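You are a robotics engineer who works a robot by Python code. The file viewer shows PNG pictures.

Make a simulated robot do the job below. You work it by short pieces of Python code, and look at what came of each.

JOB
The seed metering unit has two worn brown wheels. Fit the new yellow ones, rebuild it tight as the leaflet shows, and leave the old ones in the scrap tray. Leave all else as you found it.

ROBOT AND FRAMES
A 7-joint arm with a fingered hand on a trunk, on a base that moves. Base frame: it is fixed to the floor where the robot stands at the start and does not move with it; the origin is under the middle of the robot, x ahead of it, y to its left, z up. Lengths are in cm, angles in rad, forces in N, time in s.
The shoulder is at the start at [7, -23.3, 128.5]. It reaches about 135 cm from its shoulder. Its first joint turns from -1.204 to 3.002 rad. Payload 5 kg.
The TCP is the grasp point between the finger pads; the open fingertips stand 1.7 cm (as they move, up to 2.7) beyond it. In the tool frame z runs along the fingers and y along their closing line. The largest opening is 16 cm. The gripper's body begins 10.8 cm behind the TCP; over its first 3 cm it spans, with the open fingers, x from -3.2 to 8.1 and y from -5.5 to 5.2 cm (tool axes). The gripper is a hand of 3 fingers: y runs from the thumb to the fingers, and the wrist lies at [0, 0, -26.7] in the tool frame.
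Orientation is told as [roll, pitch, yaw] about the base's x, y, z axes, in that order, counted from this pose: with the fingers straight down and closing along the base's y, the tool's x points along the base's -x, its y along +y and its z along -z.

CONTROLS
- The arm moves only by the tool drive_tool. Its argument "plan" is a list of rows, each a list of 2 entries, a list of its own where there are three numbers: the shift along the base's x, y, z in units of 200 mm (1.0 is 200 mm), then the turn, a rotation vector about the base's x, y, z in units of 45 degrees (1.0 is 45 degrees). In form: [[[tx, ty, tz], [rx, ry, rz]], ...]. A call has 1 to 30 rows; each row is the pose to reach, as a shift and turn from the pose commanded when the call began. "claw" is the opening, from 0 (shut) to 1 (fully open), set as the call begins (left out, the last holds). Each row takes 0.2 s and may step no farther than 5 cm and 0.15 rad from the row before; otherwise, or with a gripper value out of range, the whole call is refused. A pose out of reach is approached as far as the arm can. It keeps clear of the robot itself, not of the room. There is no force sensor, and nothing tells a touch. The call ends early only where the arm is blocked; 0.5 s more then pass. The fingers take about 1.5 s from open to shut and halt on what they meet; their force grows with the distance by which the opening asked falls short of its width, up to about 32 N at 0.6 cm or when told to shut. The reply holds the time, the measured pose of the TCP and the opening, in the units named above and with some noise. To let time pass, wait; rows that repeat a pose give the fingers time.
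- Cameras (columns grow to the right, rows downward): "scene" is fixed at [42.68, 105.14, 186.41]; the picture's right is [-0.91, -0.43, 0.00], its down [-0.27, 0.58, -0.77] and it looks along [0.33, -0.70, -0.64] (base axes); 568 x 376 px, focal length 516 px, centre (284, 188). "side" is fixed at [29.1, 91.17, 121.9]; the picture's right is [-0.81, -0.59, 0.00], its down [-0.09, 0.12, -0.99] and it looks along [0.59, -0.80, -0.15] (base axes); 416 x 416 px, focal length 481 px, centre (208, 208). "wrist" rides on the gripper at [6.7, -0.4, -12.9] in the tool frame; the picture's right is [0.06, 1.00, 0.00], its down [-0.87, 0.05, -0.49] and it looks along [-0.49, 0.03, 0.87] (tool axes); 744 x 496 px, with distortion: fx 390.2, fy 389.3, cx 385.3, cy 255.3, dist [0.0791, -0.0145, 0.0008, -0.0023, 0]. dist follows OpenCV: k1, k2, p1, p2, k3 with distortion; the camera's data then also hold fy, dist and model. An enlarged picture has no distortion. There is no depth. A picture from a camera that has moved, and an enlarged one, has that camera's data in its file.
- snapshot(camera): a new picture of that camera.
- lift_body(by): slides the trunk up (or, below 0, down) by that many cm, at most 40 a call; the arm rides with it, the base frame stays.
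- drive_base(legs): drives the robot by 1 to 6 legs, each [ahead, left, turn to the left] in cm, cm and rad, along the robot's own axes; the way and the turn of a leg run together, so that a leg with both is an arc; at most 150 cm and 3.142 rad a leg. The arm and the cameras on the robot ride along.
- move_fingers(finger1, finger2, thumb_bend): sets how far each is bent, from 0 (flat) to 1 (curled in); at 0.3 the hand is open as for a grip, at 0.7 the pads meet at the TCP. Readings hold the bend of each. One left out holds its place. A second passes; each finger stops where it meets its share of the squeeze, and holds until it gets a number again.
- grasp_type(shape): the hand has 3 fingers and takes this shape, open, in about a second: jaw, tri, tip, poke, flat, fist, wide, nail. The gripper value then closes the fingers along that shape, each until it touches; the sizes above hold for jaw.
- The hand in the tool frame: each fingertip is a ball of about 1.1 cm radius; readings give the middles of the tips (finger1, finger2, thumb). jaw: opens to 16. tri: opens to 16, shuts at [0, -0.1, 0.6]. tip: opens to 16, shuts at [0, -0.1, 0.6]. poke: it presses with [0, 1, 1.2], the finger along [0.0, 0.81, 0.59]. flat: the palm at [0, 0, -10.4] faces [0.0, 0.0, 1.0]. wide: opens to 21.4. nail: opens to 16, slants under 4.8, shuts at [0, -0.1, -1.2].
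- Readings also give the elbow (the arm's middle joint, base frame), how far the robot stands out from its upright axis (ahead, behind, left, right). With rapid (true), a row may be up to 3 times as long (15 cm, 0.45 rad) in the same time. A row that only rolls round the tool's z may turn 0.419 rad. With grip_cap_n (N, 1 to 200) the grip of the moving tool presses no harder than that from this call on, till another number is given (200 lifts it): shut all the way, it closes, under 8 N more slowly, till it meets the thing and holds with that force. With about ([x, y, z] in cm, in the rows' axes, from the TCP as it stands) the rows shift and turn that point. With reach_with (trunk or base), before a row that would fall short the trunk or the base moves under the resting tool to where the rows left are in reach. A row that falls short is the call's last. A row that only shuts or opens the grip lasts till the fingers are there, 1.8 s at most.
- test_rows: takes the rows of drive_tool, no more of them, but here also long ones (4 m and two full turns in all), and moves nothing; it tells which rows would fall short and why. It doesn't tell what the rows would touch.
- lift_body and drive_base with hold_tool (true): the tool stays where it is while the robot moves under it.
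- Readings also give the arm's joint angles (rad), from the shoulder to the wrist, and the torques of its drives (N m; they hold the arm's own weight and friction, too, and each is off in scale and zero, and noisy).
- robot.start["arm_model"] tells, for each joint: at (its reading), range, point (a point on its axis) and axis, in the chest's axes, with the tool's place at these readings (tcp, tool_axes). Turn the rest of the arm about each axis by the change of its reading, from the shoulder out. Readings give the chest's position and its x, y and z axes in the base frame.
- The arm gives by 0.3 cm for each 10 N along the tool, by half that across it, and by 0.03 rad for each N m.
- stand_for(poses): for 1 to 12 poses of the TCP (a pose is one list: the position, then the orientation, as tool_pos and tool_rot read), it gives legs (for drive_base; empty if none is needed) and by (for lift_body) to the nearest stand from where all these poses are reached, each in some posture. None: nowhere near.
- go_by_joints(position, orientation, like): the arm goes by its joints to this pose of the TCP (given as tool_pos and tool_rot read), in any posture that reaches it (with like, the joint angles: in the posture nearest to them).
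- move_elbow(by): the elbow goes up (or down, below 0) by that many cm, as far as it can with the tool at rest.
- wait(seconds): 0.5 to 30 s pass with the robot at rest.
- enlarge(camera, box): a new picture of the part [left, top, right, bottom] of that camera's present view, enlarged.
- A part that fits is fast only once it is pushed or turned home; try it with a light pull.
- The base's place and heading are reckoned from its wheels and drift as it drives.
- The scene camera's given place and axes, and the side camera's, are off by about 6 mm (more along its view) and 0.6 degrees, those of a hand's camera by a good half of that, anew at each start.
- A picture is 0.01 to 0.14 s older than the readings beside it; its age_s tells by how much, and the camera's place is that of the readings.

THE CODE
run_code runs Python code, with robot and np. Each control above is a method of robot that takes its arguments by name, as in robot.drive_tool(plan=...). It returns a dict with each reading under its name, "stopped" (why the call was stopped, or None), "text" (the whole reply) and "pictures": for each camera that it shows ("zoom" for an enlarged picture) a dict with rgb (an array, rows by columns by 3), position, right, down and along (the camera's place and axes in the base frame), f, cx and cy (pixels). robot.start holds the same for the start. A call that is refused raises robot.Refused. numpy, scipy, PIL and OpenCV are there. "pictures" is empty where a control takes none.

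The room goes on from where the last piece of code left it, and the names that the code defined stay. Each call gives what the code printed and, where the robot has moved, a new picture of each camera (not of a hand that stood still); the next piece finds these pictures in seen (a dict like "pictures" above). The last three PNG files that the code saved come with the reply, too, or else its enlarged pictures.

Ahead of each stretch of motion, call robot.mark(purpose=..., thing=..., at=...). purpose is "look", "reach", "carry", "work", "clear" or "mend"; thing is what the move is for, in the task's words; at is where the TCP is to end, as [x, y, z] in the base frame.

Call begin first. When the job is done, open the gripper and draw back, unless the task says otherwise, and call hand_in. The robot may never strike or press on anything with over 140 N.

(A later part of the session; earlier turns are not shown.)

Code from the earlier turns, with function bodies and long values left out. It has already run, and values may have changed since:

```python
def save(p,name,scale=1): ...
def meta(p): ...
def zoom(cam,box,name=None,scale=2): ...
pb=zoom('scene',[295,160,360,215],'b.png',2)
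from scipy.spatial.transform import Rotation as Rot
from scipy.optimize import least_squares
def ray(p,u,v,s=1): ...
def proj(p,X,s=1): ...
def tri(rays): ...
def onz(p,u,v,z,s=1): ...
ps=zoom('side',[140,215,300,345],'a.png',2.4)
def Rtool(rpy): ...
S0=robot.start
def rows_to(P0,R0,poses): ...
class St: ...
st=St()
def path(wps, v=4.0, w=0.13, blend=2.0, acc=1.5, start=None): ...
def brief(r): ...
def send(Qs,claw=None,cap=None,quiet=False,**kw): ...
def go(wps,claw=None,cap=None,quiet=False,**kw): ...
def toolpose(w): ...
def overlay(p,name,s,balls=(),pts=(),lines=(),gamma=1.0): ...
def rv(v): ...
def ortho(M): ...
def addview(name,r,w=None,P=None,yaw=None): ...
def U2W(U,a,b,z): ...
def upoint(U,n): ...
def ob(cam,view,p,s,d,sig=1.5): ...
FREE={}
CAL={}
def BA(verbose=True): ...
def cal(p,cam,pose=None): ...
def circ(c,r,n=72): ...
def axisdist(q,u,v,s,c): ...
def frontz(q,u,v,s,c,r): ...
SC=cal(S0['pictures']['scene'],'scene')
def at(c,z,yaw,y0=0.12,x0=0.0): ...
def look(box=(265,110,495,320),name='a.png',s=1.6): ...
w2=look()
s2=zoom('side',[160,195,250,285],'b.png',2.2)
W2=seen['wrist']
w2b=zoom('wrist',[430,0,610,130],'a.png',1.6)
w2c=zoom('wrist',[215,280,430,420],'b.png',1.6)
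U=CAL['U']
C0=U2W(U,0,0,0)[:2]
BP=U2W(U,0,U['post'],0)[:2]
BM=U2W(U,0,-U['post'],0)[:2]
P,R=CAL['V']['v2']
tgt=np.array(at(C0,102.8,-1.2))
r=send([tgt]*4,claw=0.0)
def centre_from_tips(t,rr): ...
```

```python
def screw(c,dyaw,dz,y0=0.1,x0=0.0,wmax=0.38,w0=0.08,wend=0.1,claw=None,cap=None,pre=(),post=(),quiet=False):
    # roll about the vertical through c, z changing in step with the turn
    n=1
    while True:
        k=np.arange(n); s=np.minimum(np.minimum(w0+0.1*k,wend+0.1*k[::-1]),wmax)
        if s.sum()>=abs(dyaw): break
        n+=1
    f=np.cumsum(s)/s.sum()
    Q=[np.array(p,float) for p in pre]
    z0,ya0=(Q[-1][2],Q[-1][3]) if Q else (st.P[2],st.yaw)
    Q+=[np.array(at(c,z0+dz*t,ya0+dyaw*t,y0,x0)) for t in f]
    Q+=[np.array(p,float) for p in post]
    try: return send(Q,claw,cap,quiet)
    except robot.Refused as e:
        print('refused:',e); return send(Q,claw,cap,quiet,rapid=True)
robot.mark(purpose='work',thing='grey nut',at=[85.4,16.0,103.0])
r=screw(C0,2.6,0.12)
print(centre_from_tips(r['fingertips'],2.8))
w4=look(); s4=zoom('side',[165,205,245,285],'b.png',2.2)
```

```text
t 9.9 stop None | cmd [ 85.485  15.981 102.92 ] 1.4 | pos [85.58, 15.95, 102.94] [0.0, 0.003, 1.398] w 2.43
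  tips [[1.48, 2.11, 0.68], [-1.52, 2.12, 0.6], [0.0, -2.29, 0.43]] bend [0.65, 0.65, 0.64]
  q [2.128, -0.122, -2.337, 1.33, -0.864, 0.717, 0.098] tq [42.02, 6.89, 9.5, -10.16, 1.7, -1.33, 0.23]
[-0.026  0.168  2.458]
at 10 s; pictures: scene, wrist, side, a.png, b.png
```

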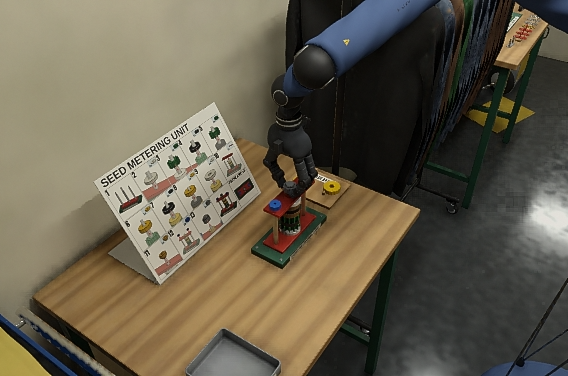

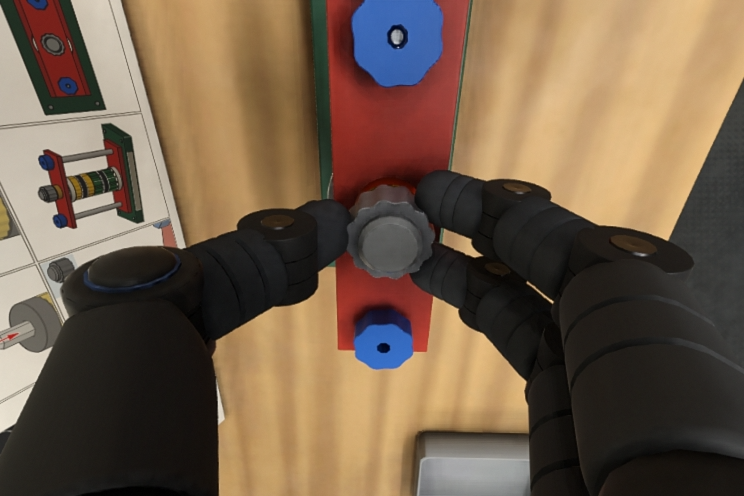

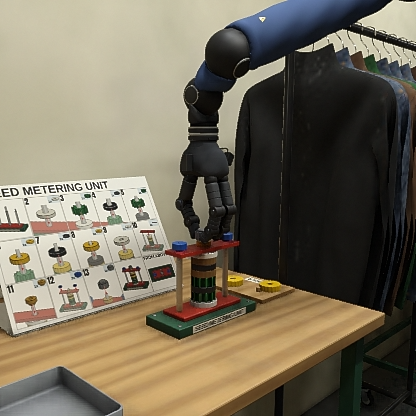

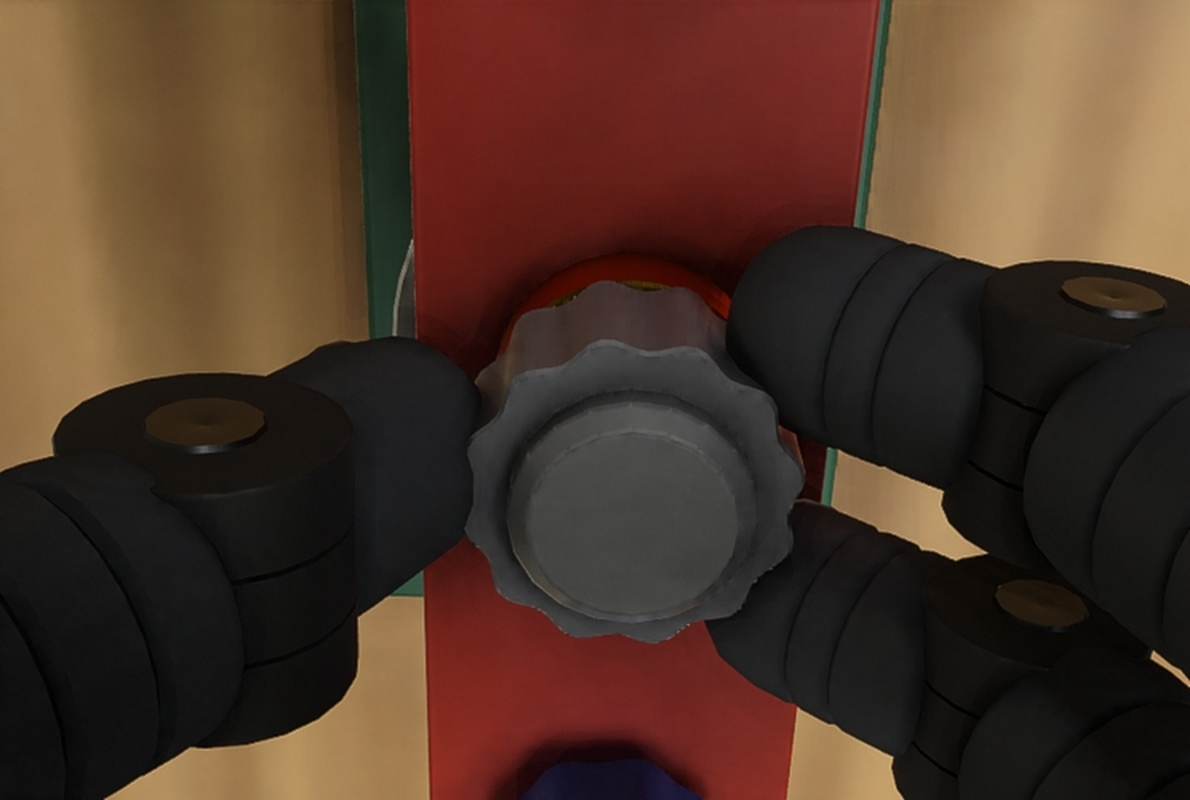

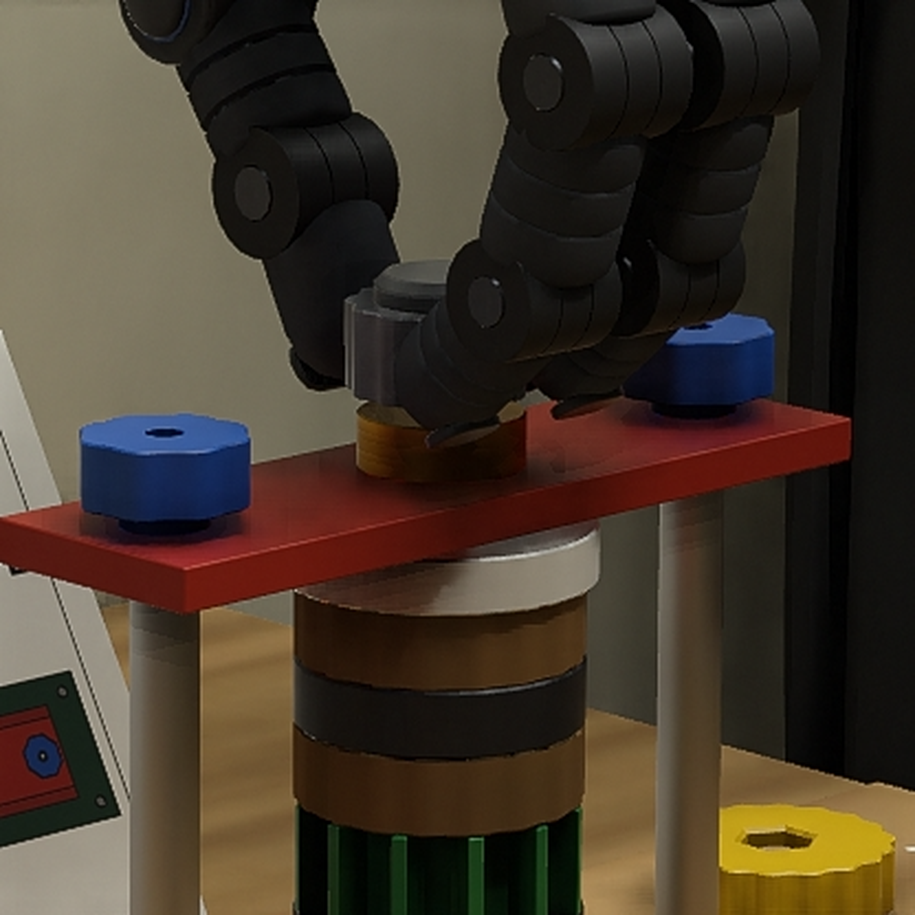

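```python
addview('v4',st.last); W4=seen['wrist']
w4b=zoom('wrist',[310,0,485,120],'a.png',1.6)
w4c=zoom('wrist',[310,280,460,380],'b.png',1.6)
for L in st.log:
    print(L['P'],L['yaw'],np.array(L['r']['tool_pos'])-L['P'])
P,R=toolpose(W4); print(P)
```

```text
[ 71.   20.5 119. ] -0.2 [ 0.03 -0.13 -0.05]
[ 85.389  15.95  102.7  ] -1.2 [-0.339 -0.26   0.1  ]
[ 85.274  15.954 102.8  ] -1.2 [ 0.116  0.026 -0.04 ]
[ 85.485  15.981 102.92 ] 1.4000000000000006 [ 0.095 -0.031  0.02 ]
[ 85.817  15.898 103.101]
at 10 s; pictures: a.png, b.png
```

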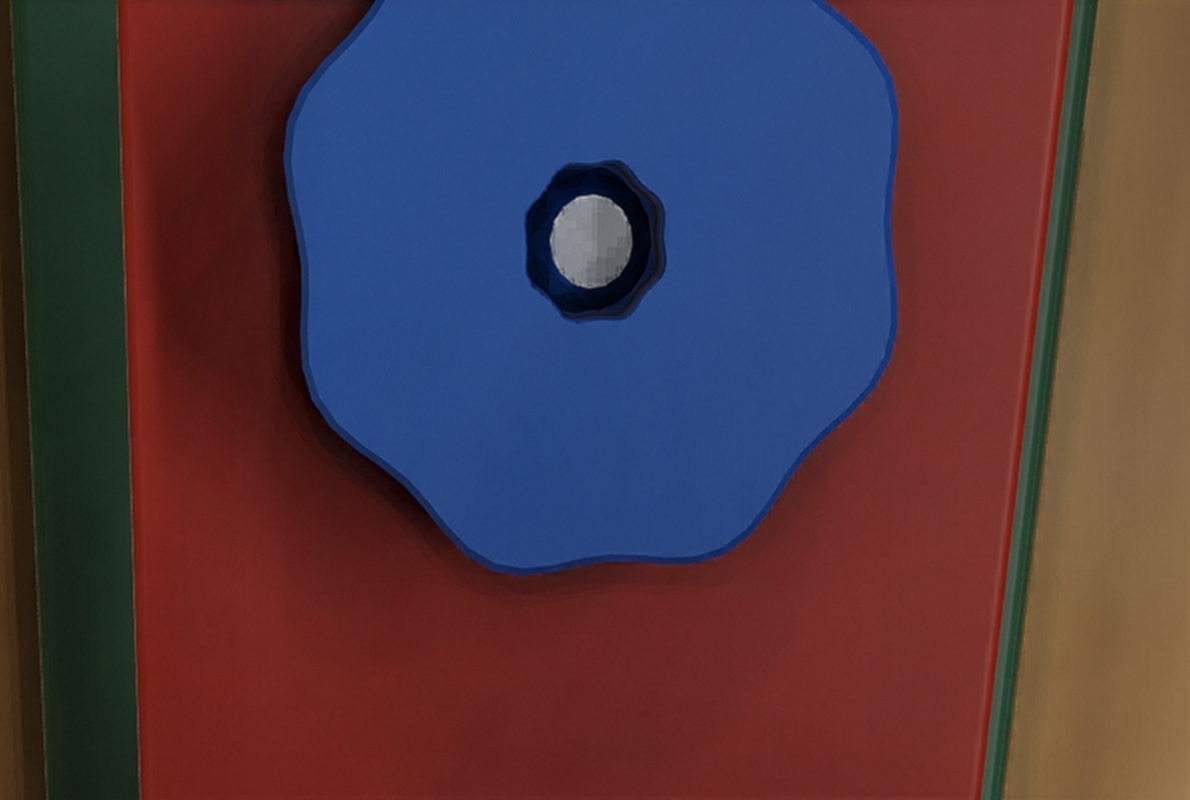

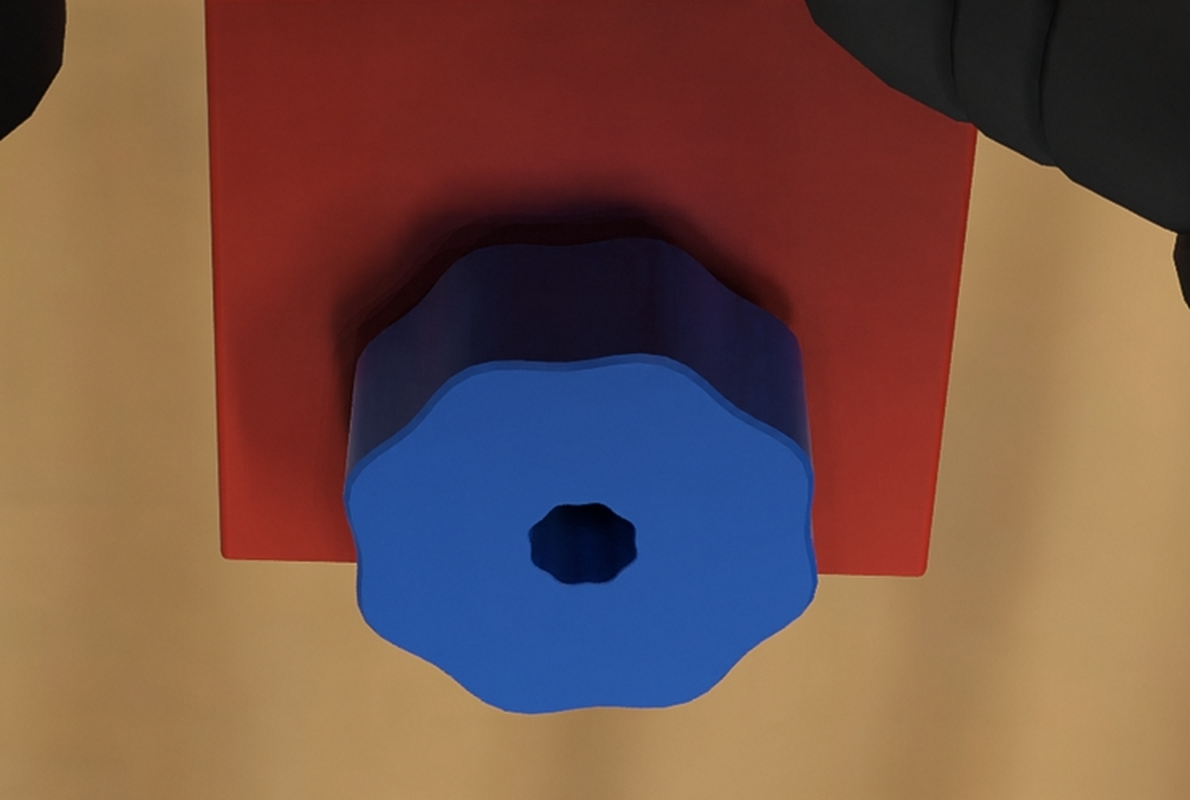

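```python
ob('wrist','v4',w4b,1.6,{'blue-':(595,240)},3)
ob('wrist','v4',w4c,1.6,{'blue+':(583,544),'pl++':(222,558),'pl-+':(926,576)},3)
FREE['g4']=[85.4,16,103.6]
ob('wrist','v4',w4,1.6,{'g4':(633,520)},3); ob('side',None,s4,2.2,{'g4':(441,274)},3)
BA()
U=CAL['U']; C0=U2W(U,0,0,0)[:2]; BP=U2W(U,0,U['post'],0)[:2]; BM=U2W(U,0,-U['post'],0)[:2]; print(C0,BP,BM)
P,R=CAL['V']['v4']; print('nut in tool',R.T@(np.r_[C0,102.3]-P), P)
AM=S0['arm_model']
def fk(r):
    qv=np.array(r['joint angles']); Rc=np.array(r['chest axes']).T; pc_=np.array(r['chest position'])
    T=np.eye(4); pts=[];ax=[]
    for i in range(7):
        p=np.array(AM['point'][i]);a=np.array(AM['axis'][i]);a=a/np.linalg.norm(a)
        pts.append(pc_+Rc@(T[:3,:3]@p+T[:3,3])); ax.append(Rc@T[:3,:3]@a)
        Ri=rv(a*(qv[i]-AM['at'][i])); Ti=np.eye(4);Ti[:3,:3]=Ri;Ti[:3,3]=p-Ri@p; T=T@Ti
    tcp=pc_+Rc@(T[:3,:3]@np.array(AM['tcp'])+T[:3,3])
    return np.array(pts),np.array(ax),tcp
def jac(r):
    p,a,t=fk(r); return np.r_[np.cross(a,t-p).T/100,a.T]
for L in st.log: print(fk(L['r'])[2]-L['r']['tool_pos'])
print(jac(st.last))
```

```text
rms 0.5598250613969504
   ('side', None, 'grey') [-0.062  2.858]
scene [ 0.644  0.353 -1.655  0.008 -0.008  0.007] side [ 0.215  0.516  0.062 -0.004  0.006 -0.004] mount [-0.107 -0.125 -0.209 -0.003  0.001 -0.002] sd [0.046 0.04  0.059 0.002 0.002 0.002]
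{'cx': (85.448, 0.052), 'cy': (15.971, 0.047), 'yaw': (-0.155, 0.002), 'zt': (85.295, 0.107), 'zg': (87.09, 0.102), 'sx': (3.789, 0.016), 'sy': (9.762, 0.024), 'gx': (4.883, 0.032), 'gy': (10.889, 0.038), 'zs': (87.256, 0.093), 'post': (6.482, 0.02), 'zb': (101.837, 0.069), 'zgr': (103.349, 0.073), 'px': (2.367, 0.01), 'py': (8.146, 0.021), 'zp': (100.238, 0.07), 'tp': (0.724, 0.027), 'pox': (-0.004, 0.014), 'poy': (0.009, 0.012), 'poa': (-0.0, 0.001)}
v0 [ 0.004 -0.034  0.001]; v1 [-0.042 -0.019  0.046]; v2 [ 0.074  0.024 -0.048]; v4 [-0.037  0.022  0.01 ]; 
{'y1': array([82.041, -5.812, 87.635]), 'y2': array([91.322, -3.97 , 87.662]), 'g4': array([ 85.439,  15.993, 103.663])}
[85.448 15.971] [86.449 22.375] [84.448  9.567]
nut in tool [0.016 0.093 0.65 ] [ 85.543  15.972 102.95 ]
[-0.597 -0.066  0.309]
[-0.372  0.013  0.439]
[-0.455 -0.106  0.305]
[-0.324  0.041  0.321]
[[ 0.251  0.334 -0.237 -0.528  0.022 -0.266 -0.   ]
 [-0.001 -0.531  0.62  -0.067  0.295  0.02  -0.   ]
 [ 0.781  0.207  0.238 -0.339 -0.001 -0.001  0.   ]
 [ 0.     0.528  0.843 -0.452  0.749  0.075  0.003]
 [-1.     0.001  0.121  0.687 -0.053  0.997 -0.004]
 [-0.001 -0.85   0.524  0.569  0.66  -0.004 -1.   ]]
at 10 s; pictures: none, as the robot has not moved
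```

```python
st.P=st.P+np.array([0.1,0.08,0.0])
r=screw(C0,2.85,0.23+0.2)
print(r['text'].split('joints allow')[1][:60] if 'joints allow' in r['text'] else '')
w5=look(); s5=zoom('side',[165,205,245,285],'b.png',2.2)
```

```text
t 12.5 stop None | cmd [ 85.359  16.016 103.35 ] 4.25 | pos [85.27, 16.02, 103.38] [-0.003, 0.0, -2.029] w 2.44
  tips [[1.48, 2.11, 0.68], [-1.42, 2.18, 0.56], [0.0, -2.29, 0.43]] bend [0.65, 0.65, 0.64]
  q [2.196, -0.166, -2.454, 1.368, -0.668, 0.777, -2.634] tq [38.57, 11.24, 3.33, -8.92, 0.11, -1.0, 0.2]
 a turn about the tool's z of: [5.934, -0.349]
trunk travel
at 12 s; pictures: scene, wrist, side, a.png, b.png
```

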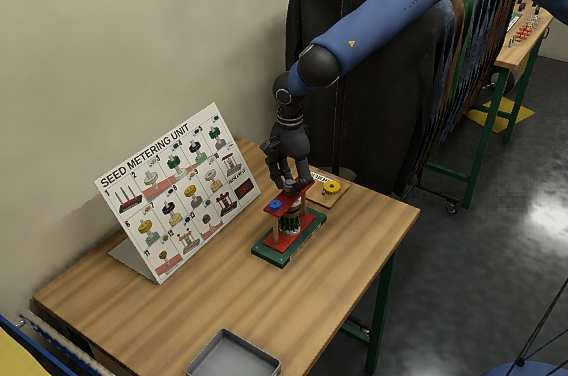

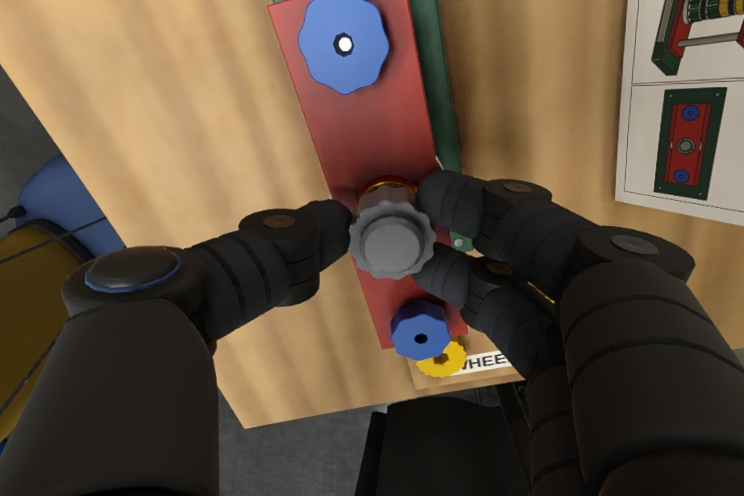

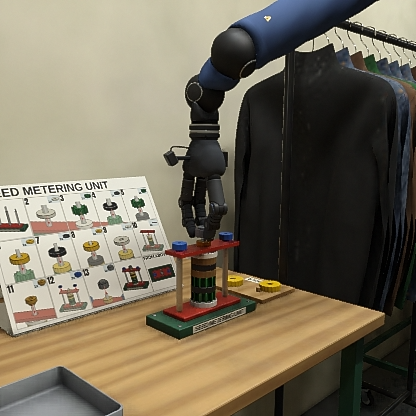

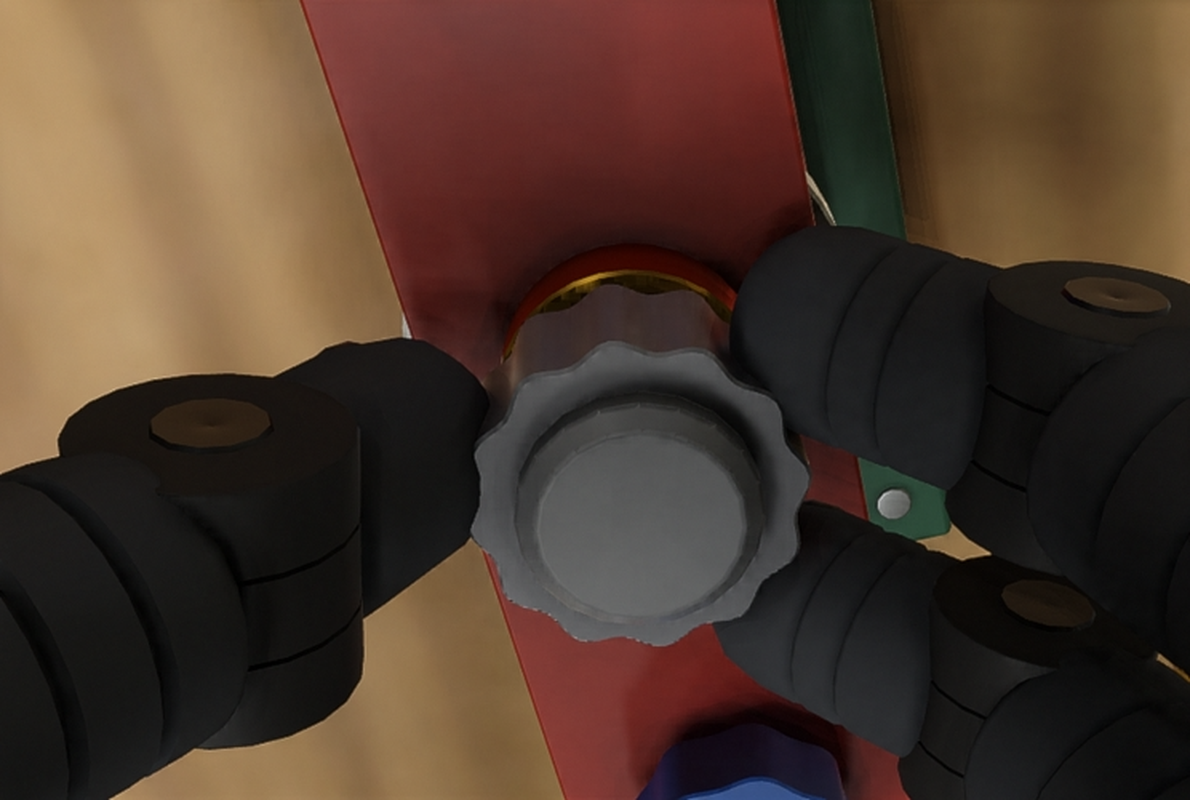

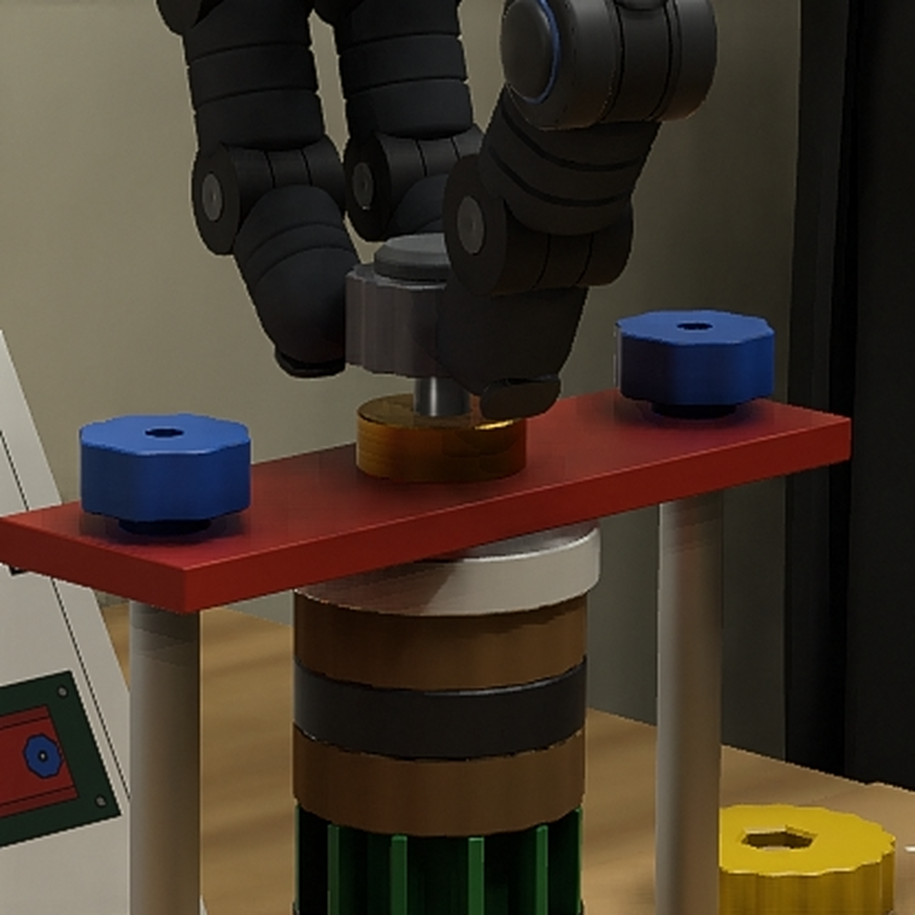

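```python
q0=np.r_[st.P,st.yaw]
r=send([q0+[0,0,0.2,0],q0+[0,0,0.4,0]])
s6=zoom('side',[165,205,245,285],'b.png',2.2)
```

```text
t 13.4 stop None | cmd [ 85.359  16.016 103.75 ] 4.25 | pos [85.35, 16.08, 103.79] [-0.001, 0.0, -2.031] w 2.43
  tips [[1.48, 2.11, 0.68], [-1.42, 2.18, 0.56], [0.0, -2.29, 0.43]] bend [0.65, 0.65, 0.64]
  q [2.201, -0.164, -2.454, 1.37, -0.668, 0.78, -2.632] tq [37.34, 11.27, 2.14, -8.54, -0.18, -0.38, 0.05]
at 13 s; pictures: scene, wrist, side, b.png
```

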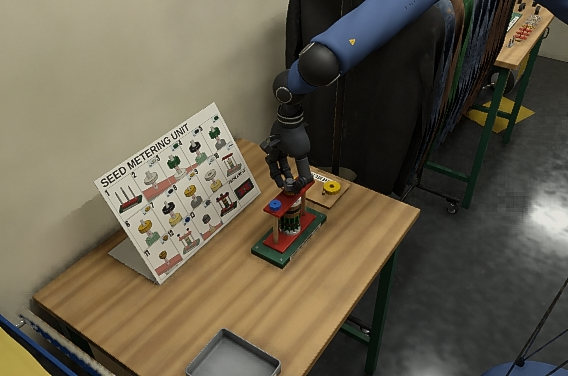

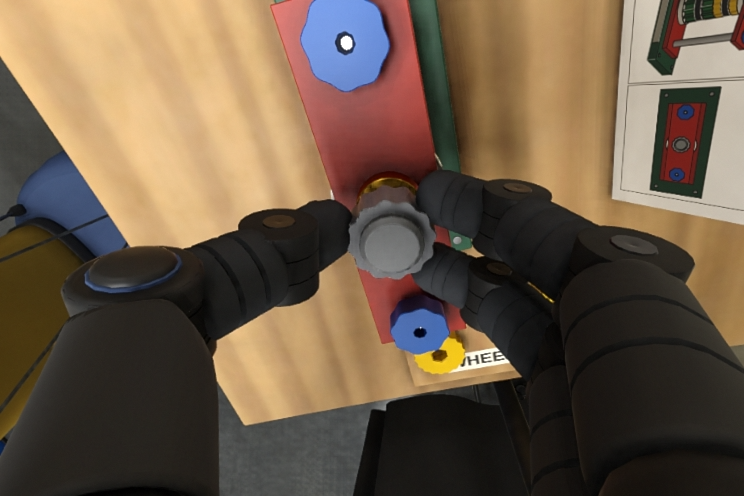

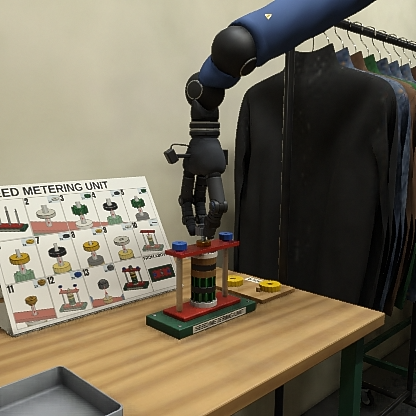

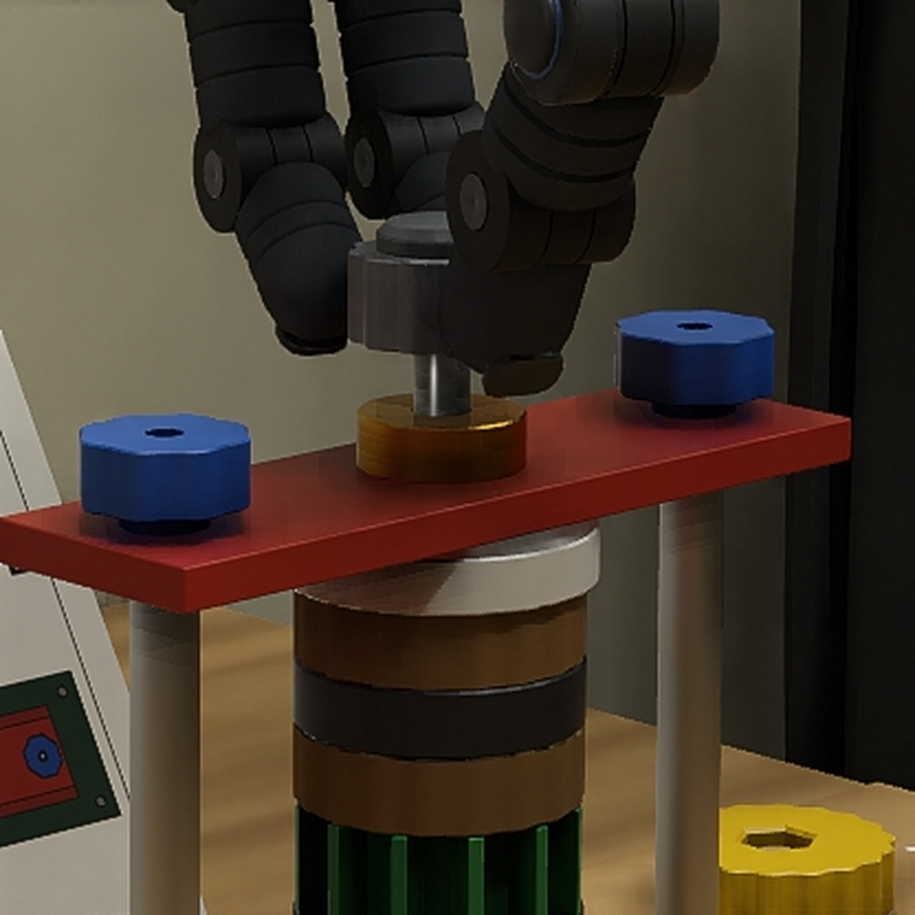

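```python
ZT=U['zt']; UY=U['yaw']
def ab(a,b): return U2W(U,a,b,0)[:2]
print('tray',[onz(SC,u,v,88.3) for u,v in[(223,328),(283,361),(186,372)]])
_go=go
def go(wps,claw=None,cap=None,quiet=False,w=0.25,post=0,**kw):
    Q=path(wps,w=w,**kw)
    if post: Q=np.r_[Q,[Q[-1]]*post]
    if st.__dict__.get('needrapid') and np.abs(np.diff(np.r_[st.yaw,Q[:,3]])).max()>0.149:
        return send(Q,claw,cap,quiet,rapid=True)
    try: return send(Q,claw,cap,quiet)
    except robot.Refused as e:
        print('refused:',e); st.needrapid=True
        return send(Q,claw,cap,quiet,rapid=True)
PG=ab(-14,15); print(PG)
robot.mark(purpose='carry',thing='grey nut',at=[float(PG[0]),float(PG[1]),87.2])
r=go([(st.P[0],st.P[1],107.5,4.25),at(ab(-11,11),106,2.6),at(PG,91,1.42),at(PG,87.35,1.42)],v=[1.5,4,4,1.5],blend=[1.5,5,2])
def zoomat(cam,X,half,name=None,s=2,hv=None):
    q={'side':cal(S0['pictures']['side'],'side'),'scene':cal(S0['pictures']['scene'],'scene')}[cam]
    u,v=proj(q,X)[0]; hv=hv or half
    return zoom(cam,[int(round(u-half)),int(round(v-hv)),int(round(u+half)),int(round(v+hv))],name,s)
s7=zoomat('side',np.r_[PG,87],40,'b.png',2.2)
```

```text
tray [array([85.505, 50.875, 88.3  ]), array([70.025, 52.532, 88.3  ]), array([86.912, 63.275, 88.3  ])]
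[73.931 32.953]
refused: row 4 steps farther than a row can; nothing moved
t 17.8 stop None | cmd [74.05  32.935 87.35 ] 1.42 | pos [74.06, 32.97, 87.29] [-0.002, -0.002, 1.422] w 2.43
  tips [[1.48, 2.11, 0.68], [-1.42, 2.18, 0.56], [0.0, -2.29, 0.43]] bend [0.65, 0.64, 0.64]
  q [1.733, -0.244, -1.93, 1.227, -1.239, 0.274, 0.066] tq [38.28, 3.77, 10.68, -2.13, -0.09, -0.4, 0.07]
at 18 s; pictures: scene, wrist, side, b.png
```

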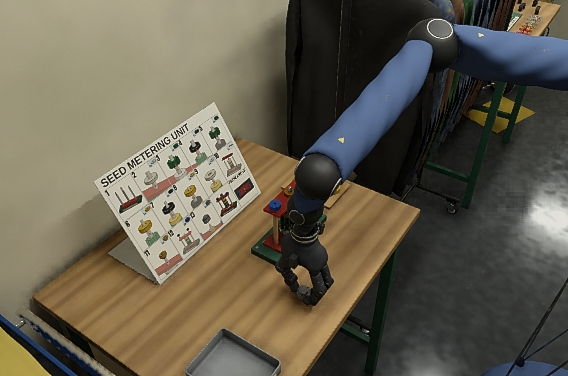

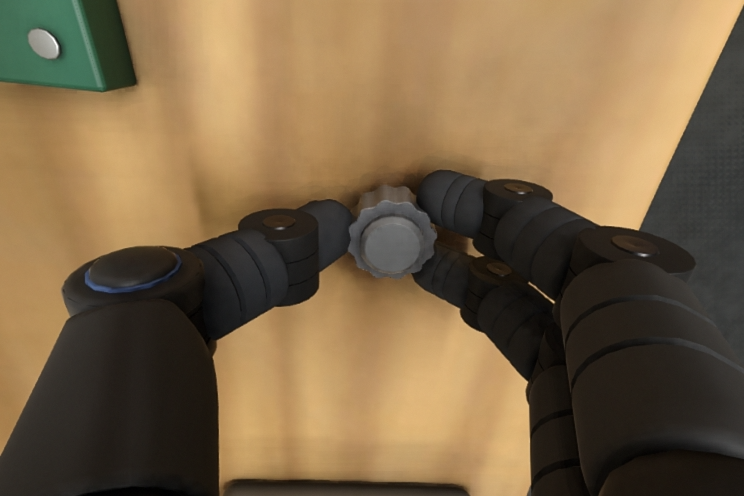

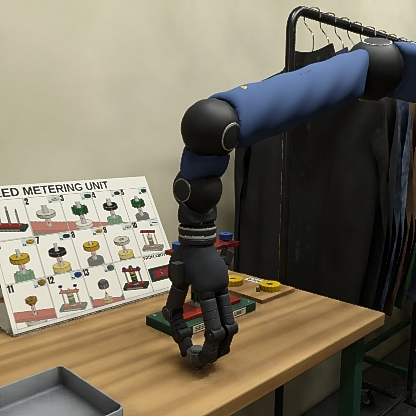

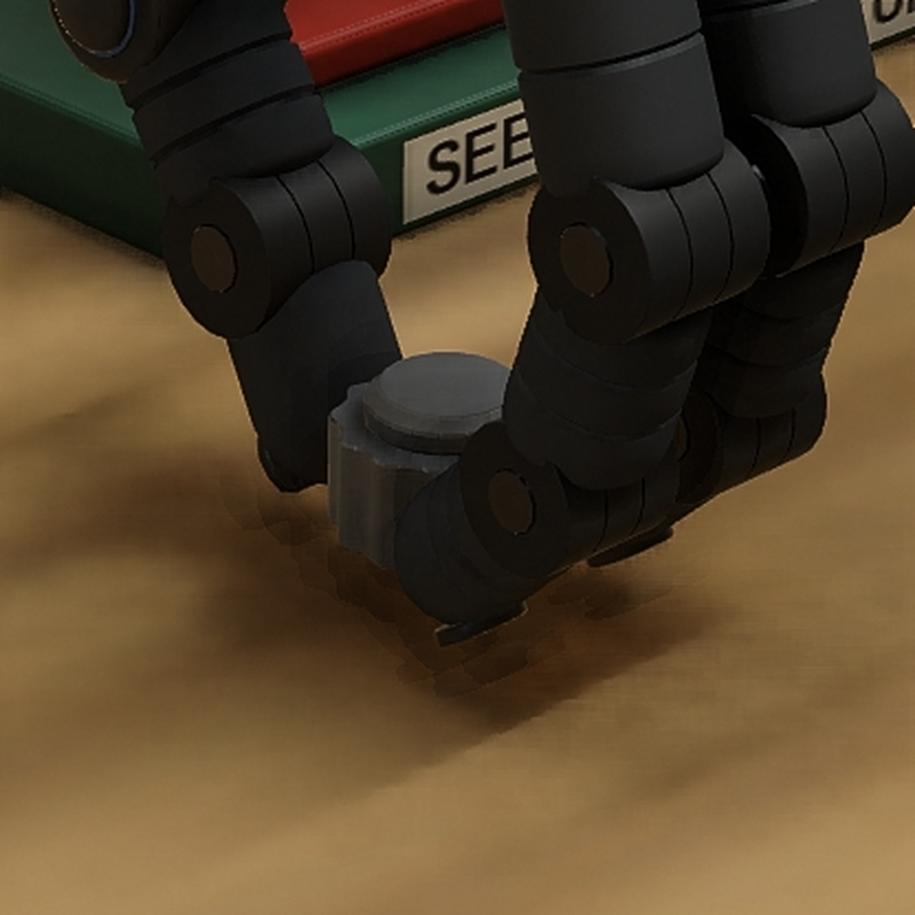

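```python
q0=np.r_[st.P,st.yaw]
r=send([q0+[0,0,-0.15,0]],quiet=True)
robot.mark(purpose='clear',thing='grey nut',at=[float(PG[0]),float(PG[1]),91])
q0=np.r_[st.P,st.yaw]
r=send([q0+[0,0,0,0]],claw=0.28)
w8=look()
robot.mark(purpose='reach',thing='blue nut',at=[float(BP[0]),float(BP[1]),102.1])
r=go([(st.P[0],st.P[1],100,1.2),at(ab(-6,9),108,-0.3),at(BP,107,-1.2),at(BP,102.15,-1.2)],v=[4,4,3,1.5],blend=[4,4,2])
w9=look(name='b.png'); s9=zoomat('side',np.r_[BP,101.5],40,'c.png',2.2)
```

```text
t 19.5 stop None | cmd [74.05  32.935 87.2  ] 1.42 | pos [73.98, 33.08, 87.29] [-0.002, -0.002, 1.422] w 4.48
  tips [[1.52, 3.29, 0.52], [-1.53, 3.27, 0.61], [-0.13, -3.45, 0.5]] bend [0.59, 0.59, 0.59]
  q [1.733, -0.246, -1.93, 1.225, -1.239, 0.274, 0.066] tq [38.81, 3.26, 10.86, -2.89, -0.02, -0.41, 0.18]
t 23.4 stop None | cmd [ 86.337  22.332 102.15 ] -1.2 | pos [86.34, 22.36, 102.26] [-0.005, -0.004, -1.2] w 4.49
  tips [[1.52, 3.29, 0.52], [-1.53, 3.27, 0.61], [-0.13, -3.45, 0.5]] bend [0.59, 0.59, 0.59]
  q [1.948, -0.161, -2.056, 1.105, -1.246, 0.569, 2.466] tq [41.62, 8.04, 7.36, -5.47, -0.03, -0.43, 0.13]
at 23 s; pictures: scene, wrist, side, a.png, b.png, c.png
```

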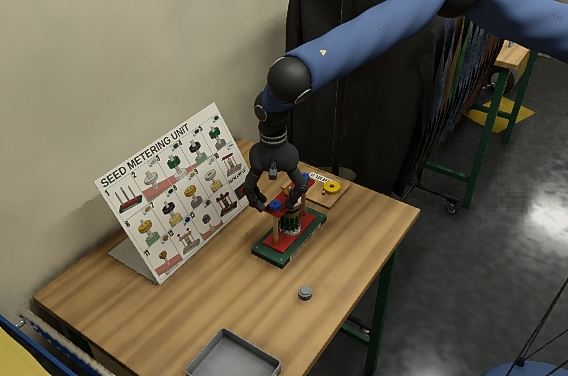

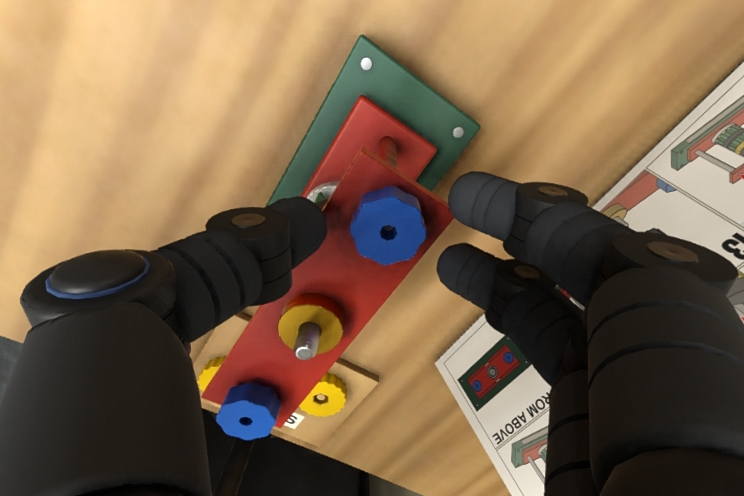

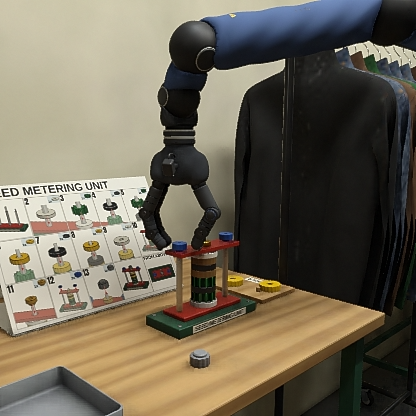

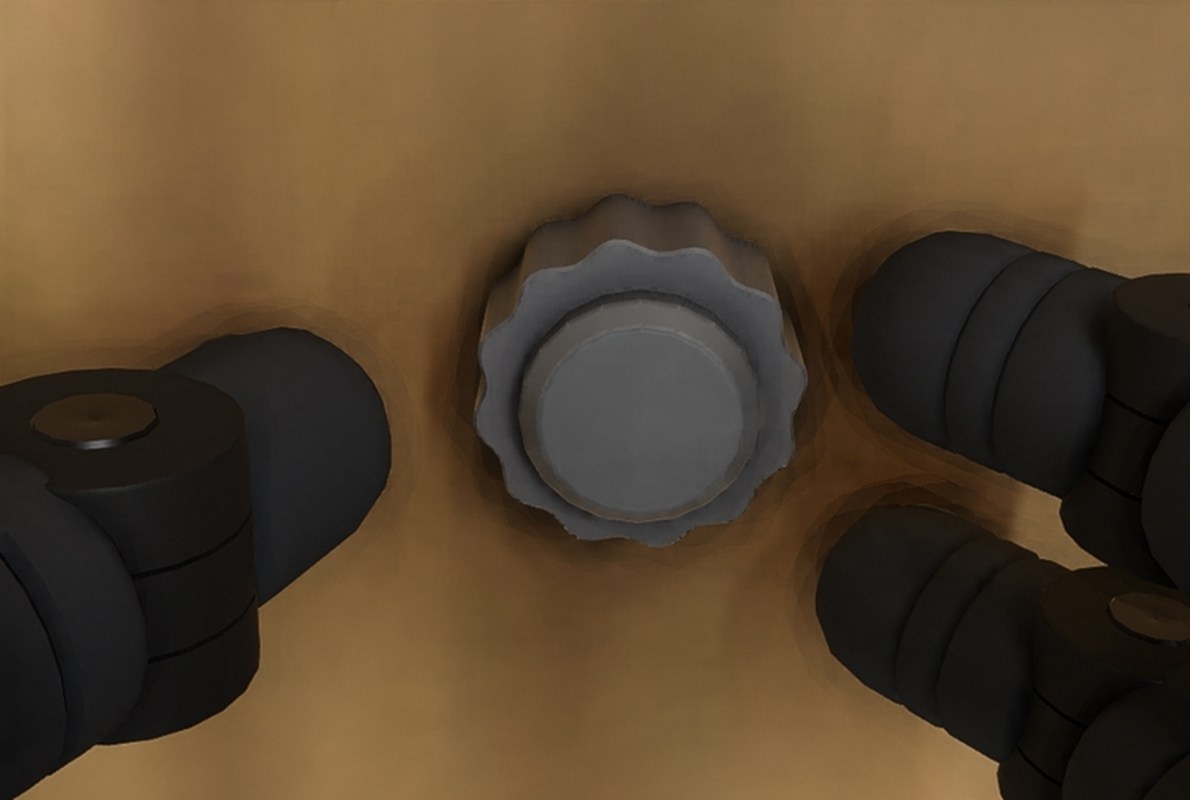

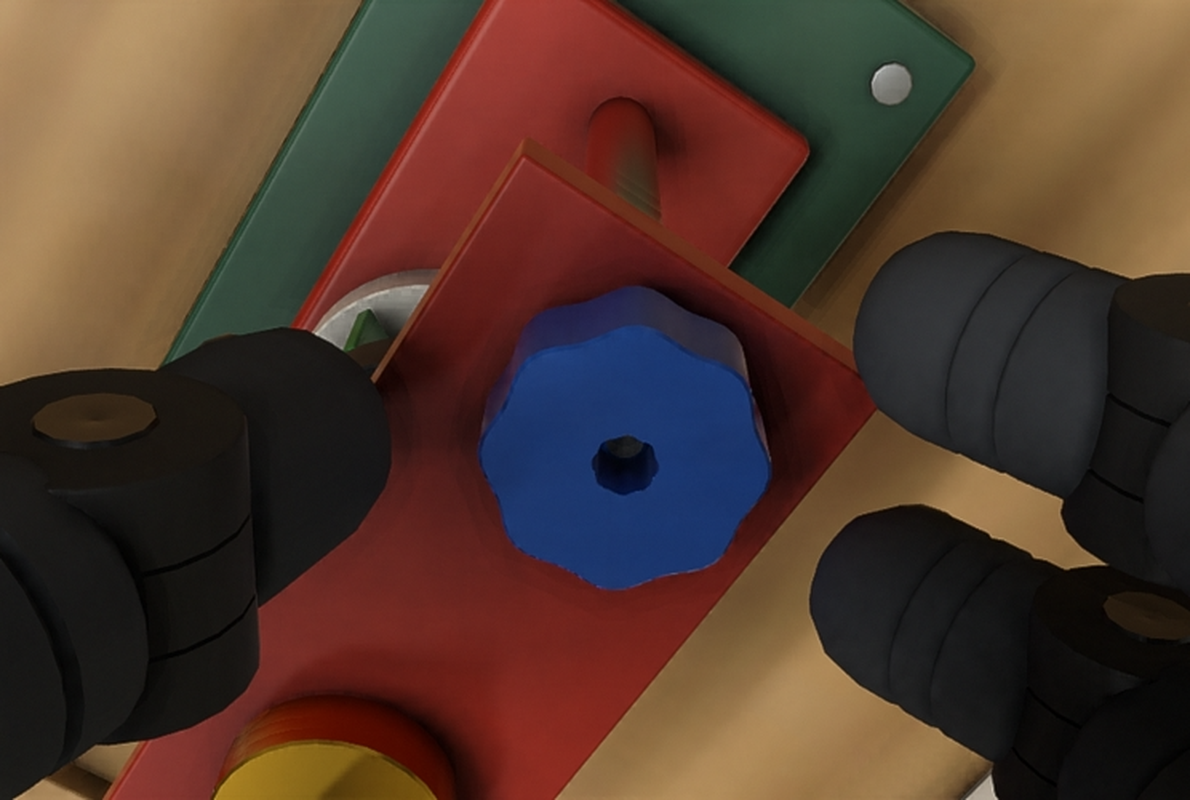

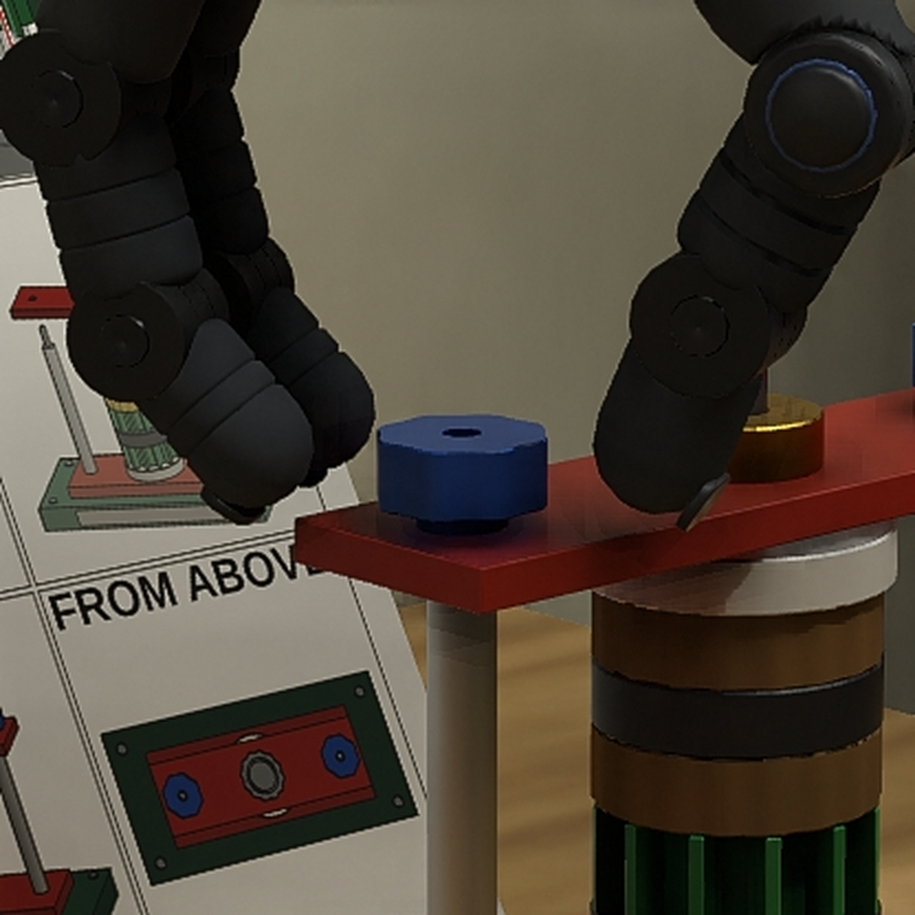

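```python
def rpose(r): return np.array(r['tool_pos']),Rtool(r['tool_rot'])
def wpt(p,u,v,z,r=None,s=1.6):
    pose=rpose(r or st.last); X=onz(cal(p,'wrist',pose),u,v,z,s); return X,pose[1].T@(X-pose[0])
X,t=wpt(w9,625,465,U['zb']); print(X,t)
addview('v9',st.last)
ob('wrist','v9',w9,1.6,{'blue+':(625,465),'pl-+':(526,156),'s++':(891,84)},3)
assert abs(t[0])<0.2 and abs(t[1]-0.12)<0.2
st.P[:2]=(BP-(rpose(st.last)[1]@t)[:2]); st.P[2]+=0.06
tgt=np.array(at(BP,102.12,-1.2))
r=send([tgt]*3,claw=0.0); print(centre_from_tips(r['fingertips'],2.5))
s10=zoomat('side',np.r_[BP,101.5],40,'a.png',2.2)
robot.mark(purpose='work',thing='blue nut',at=[float(BP[0]),float(BP[1]),102.6])
r=screw(BP,5.45,0.52); print(centre_from_tips(r['fingertips'],2.5))
w11=look(name='b.png'); s11=zoomat('side',np.r_[BP,101.5],40,'c.png',2.2)
```

```text
[ 86.371  22.393 101.837] [0.021 0.043 0.422]
t 24.4 stop None | cmd [ 86.337  22.332 102.12 ] -1.2 | pos [86.26, 22.52, 102.17] [-0.005, -0.004, -1.2] w 2.48
  tips [[1.51, 2.34, 0.58], [-1.44, 2.22, 0.59], [0.01, -2.33, 0.53]] bend [0.64, 0.64, 0.64]
  q [1.946, -0.161, -2.056, 1.105, -1.246, 0.567, 2.466] tq [40.98, 8.82, 7.45, -6.02, -0.05, -0.44, 0.2]
[0.119 0.211 2.543]
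t 28.5 stop None | cmd [ 86.359  22.42  102.64 ] 4.25 | pos [86.32, 22.56, 102.21] [0.0, -0.005, -2.028] w 1.97
  tips [[1.43, 1.84, 0.67], [-1.5, 1.79, 0.61], [0.0, -2.1, 0.39]] bend [0.67, 0.66, 0.64]
  q [2.185, -0.298, -2.536, 1.255, -0.536, 0.862, -2.52] tq [42.0, 17.73, 2.24, -10.25, -0.02, 0.59, 0.23]
[-0.006  0.132  2.232]
at 28 s; pictures: scene, wrist, side, a.png, b.png, c.png
```

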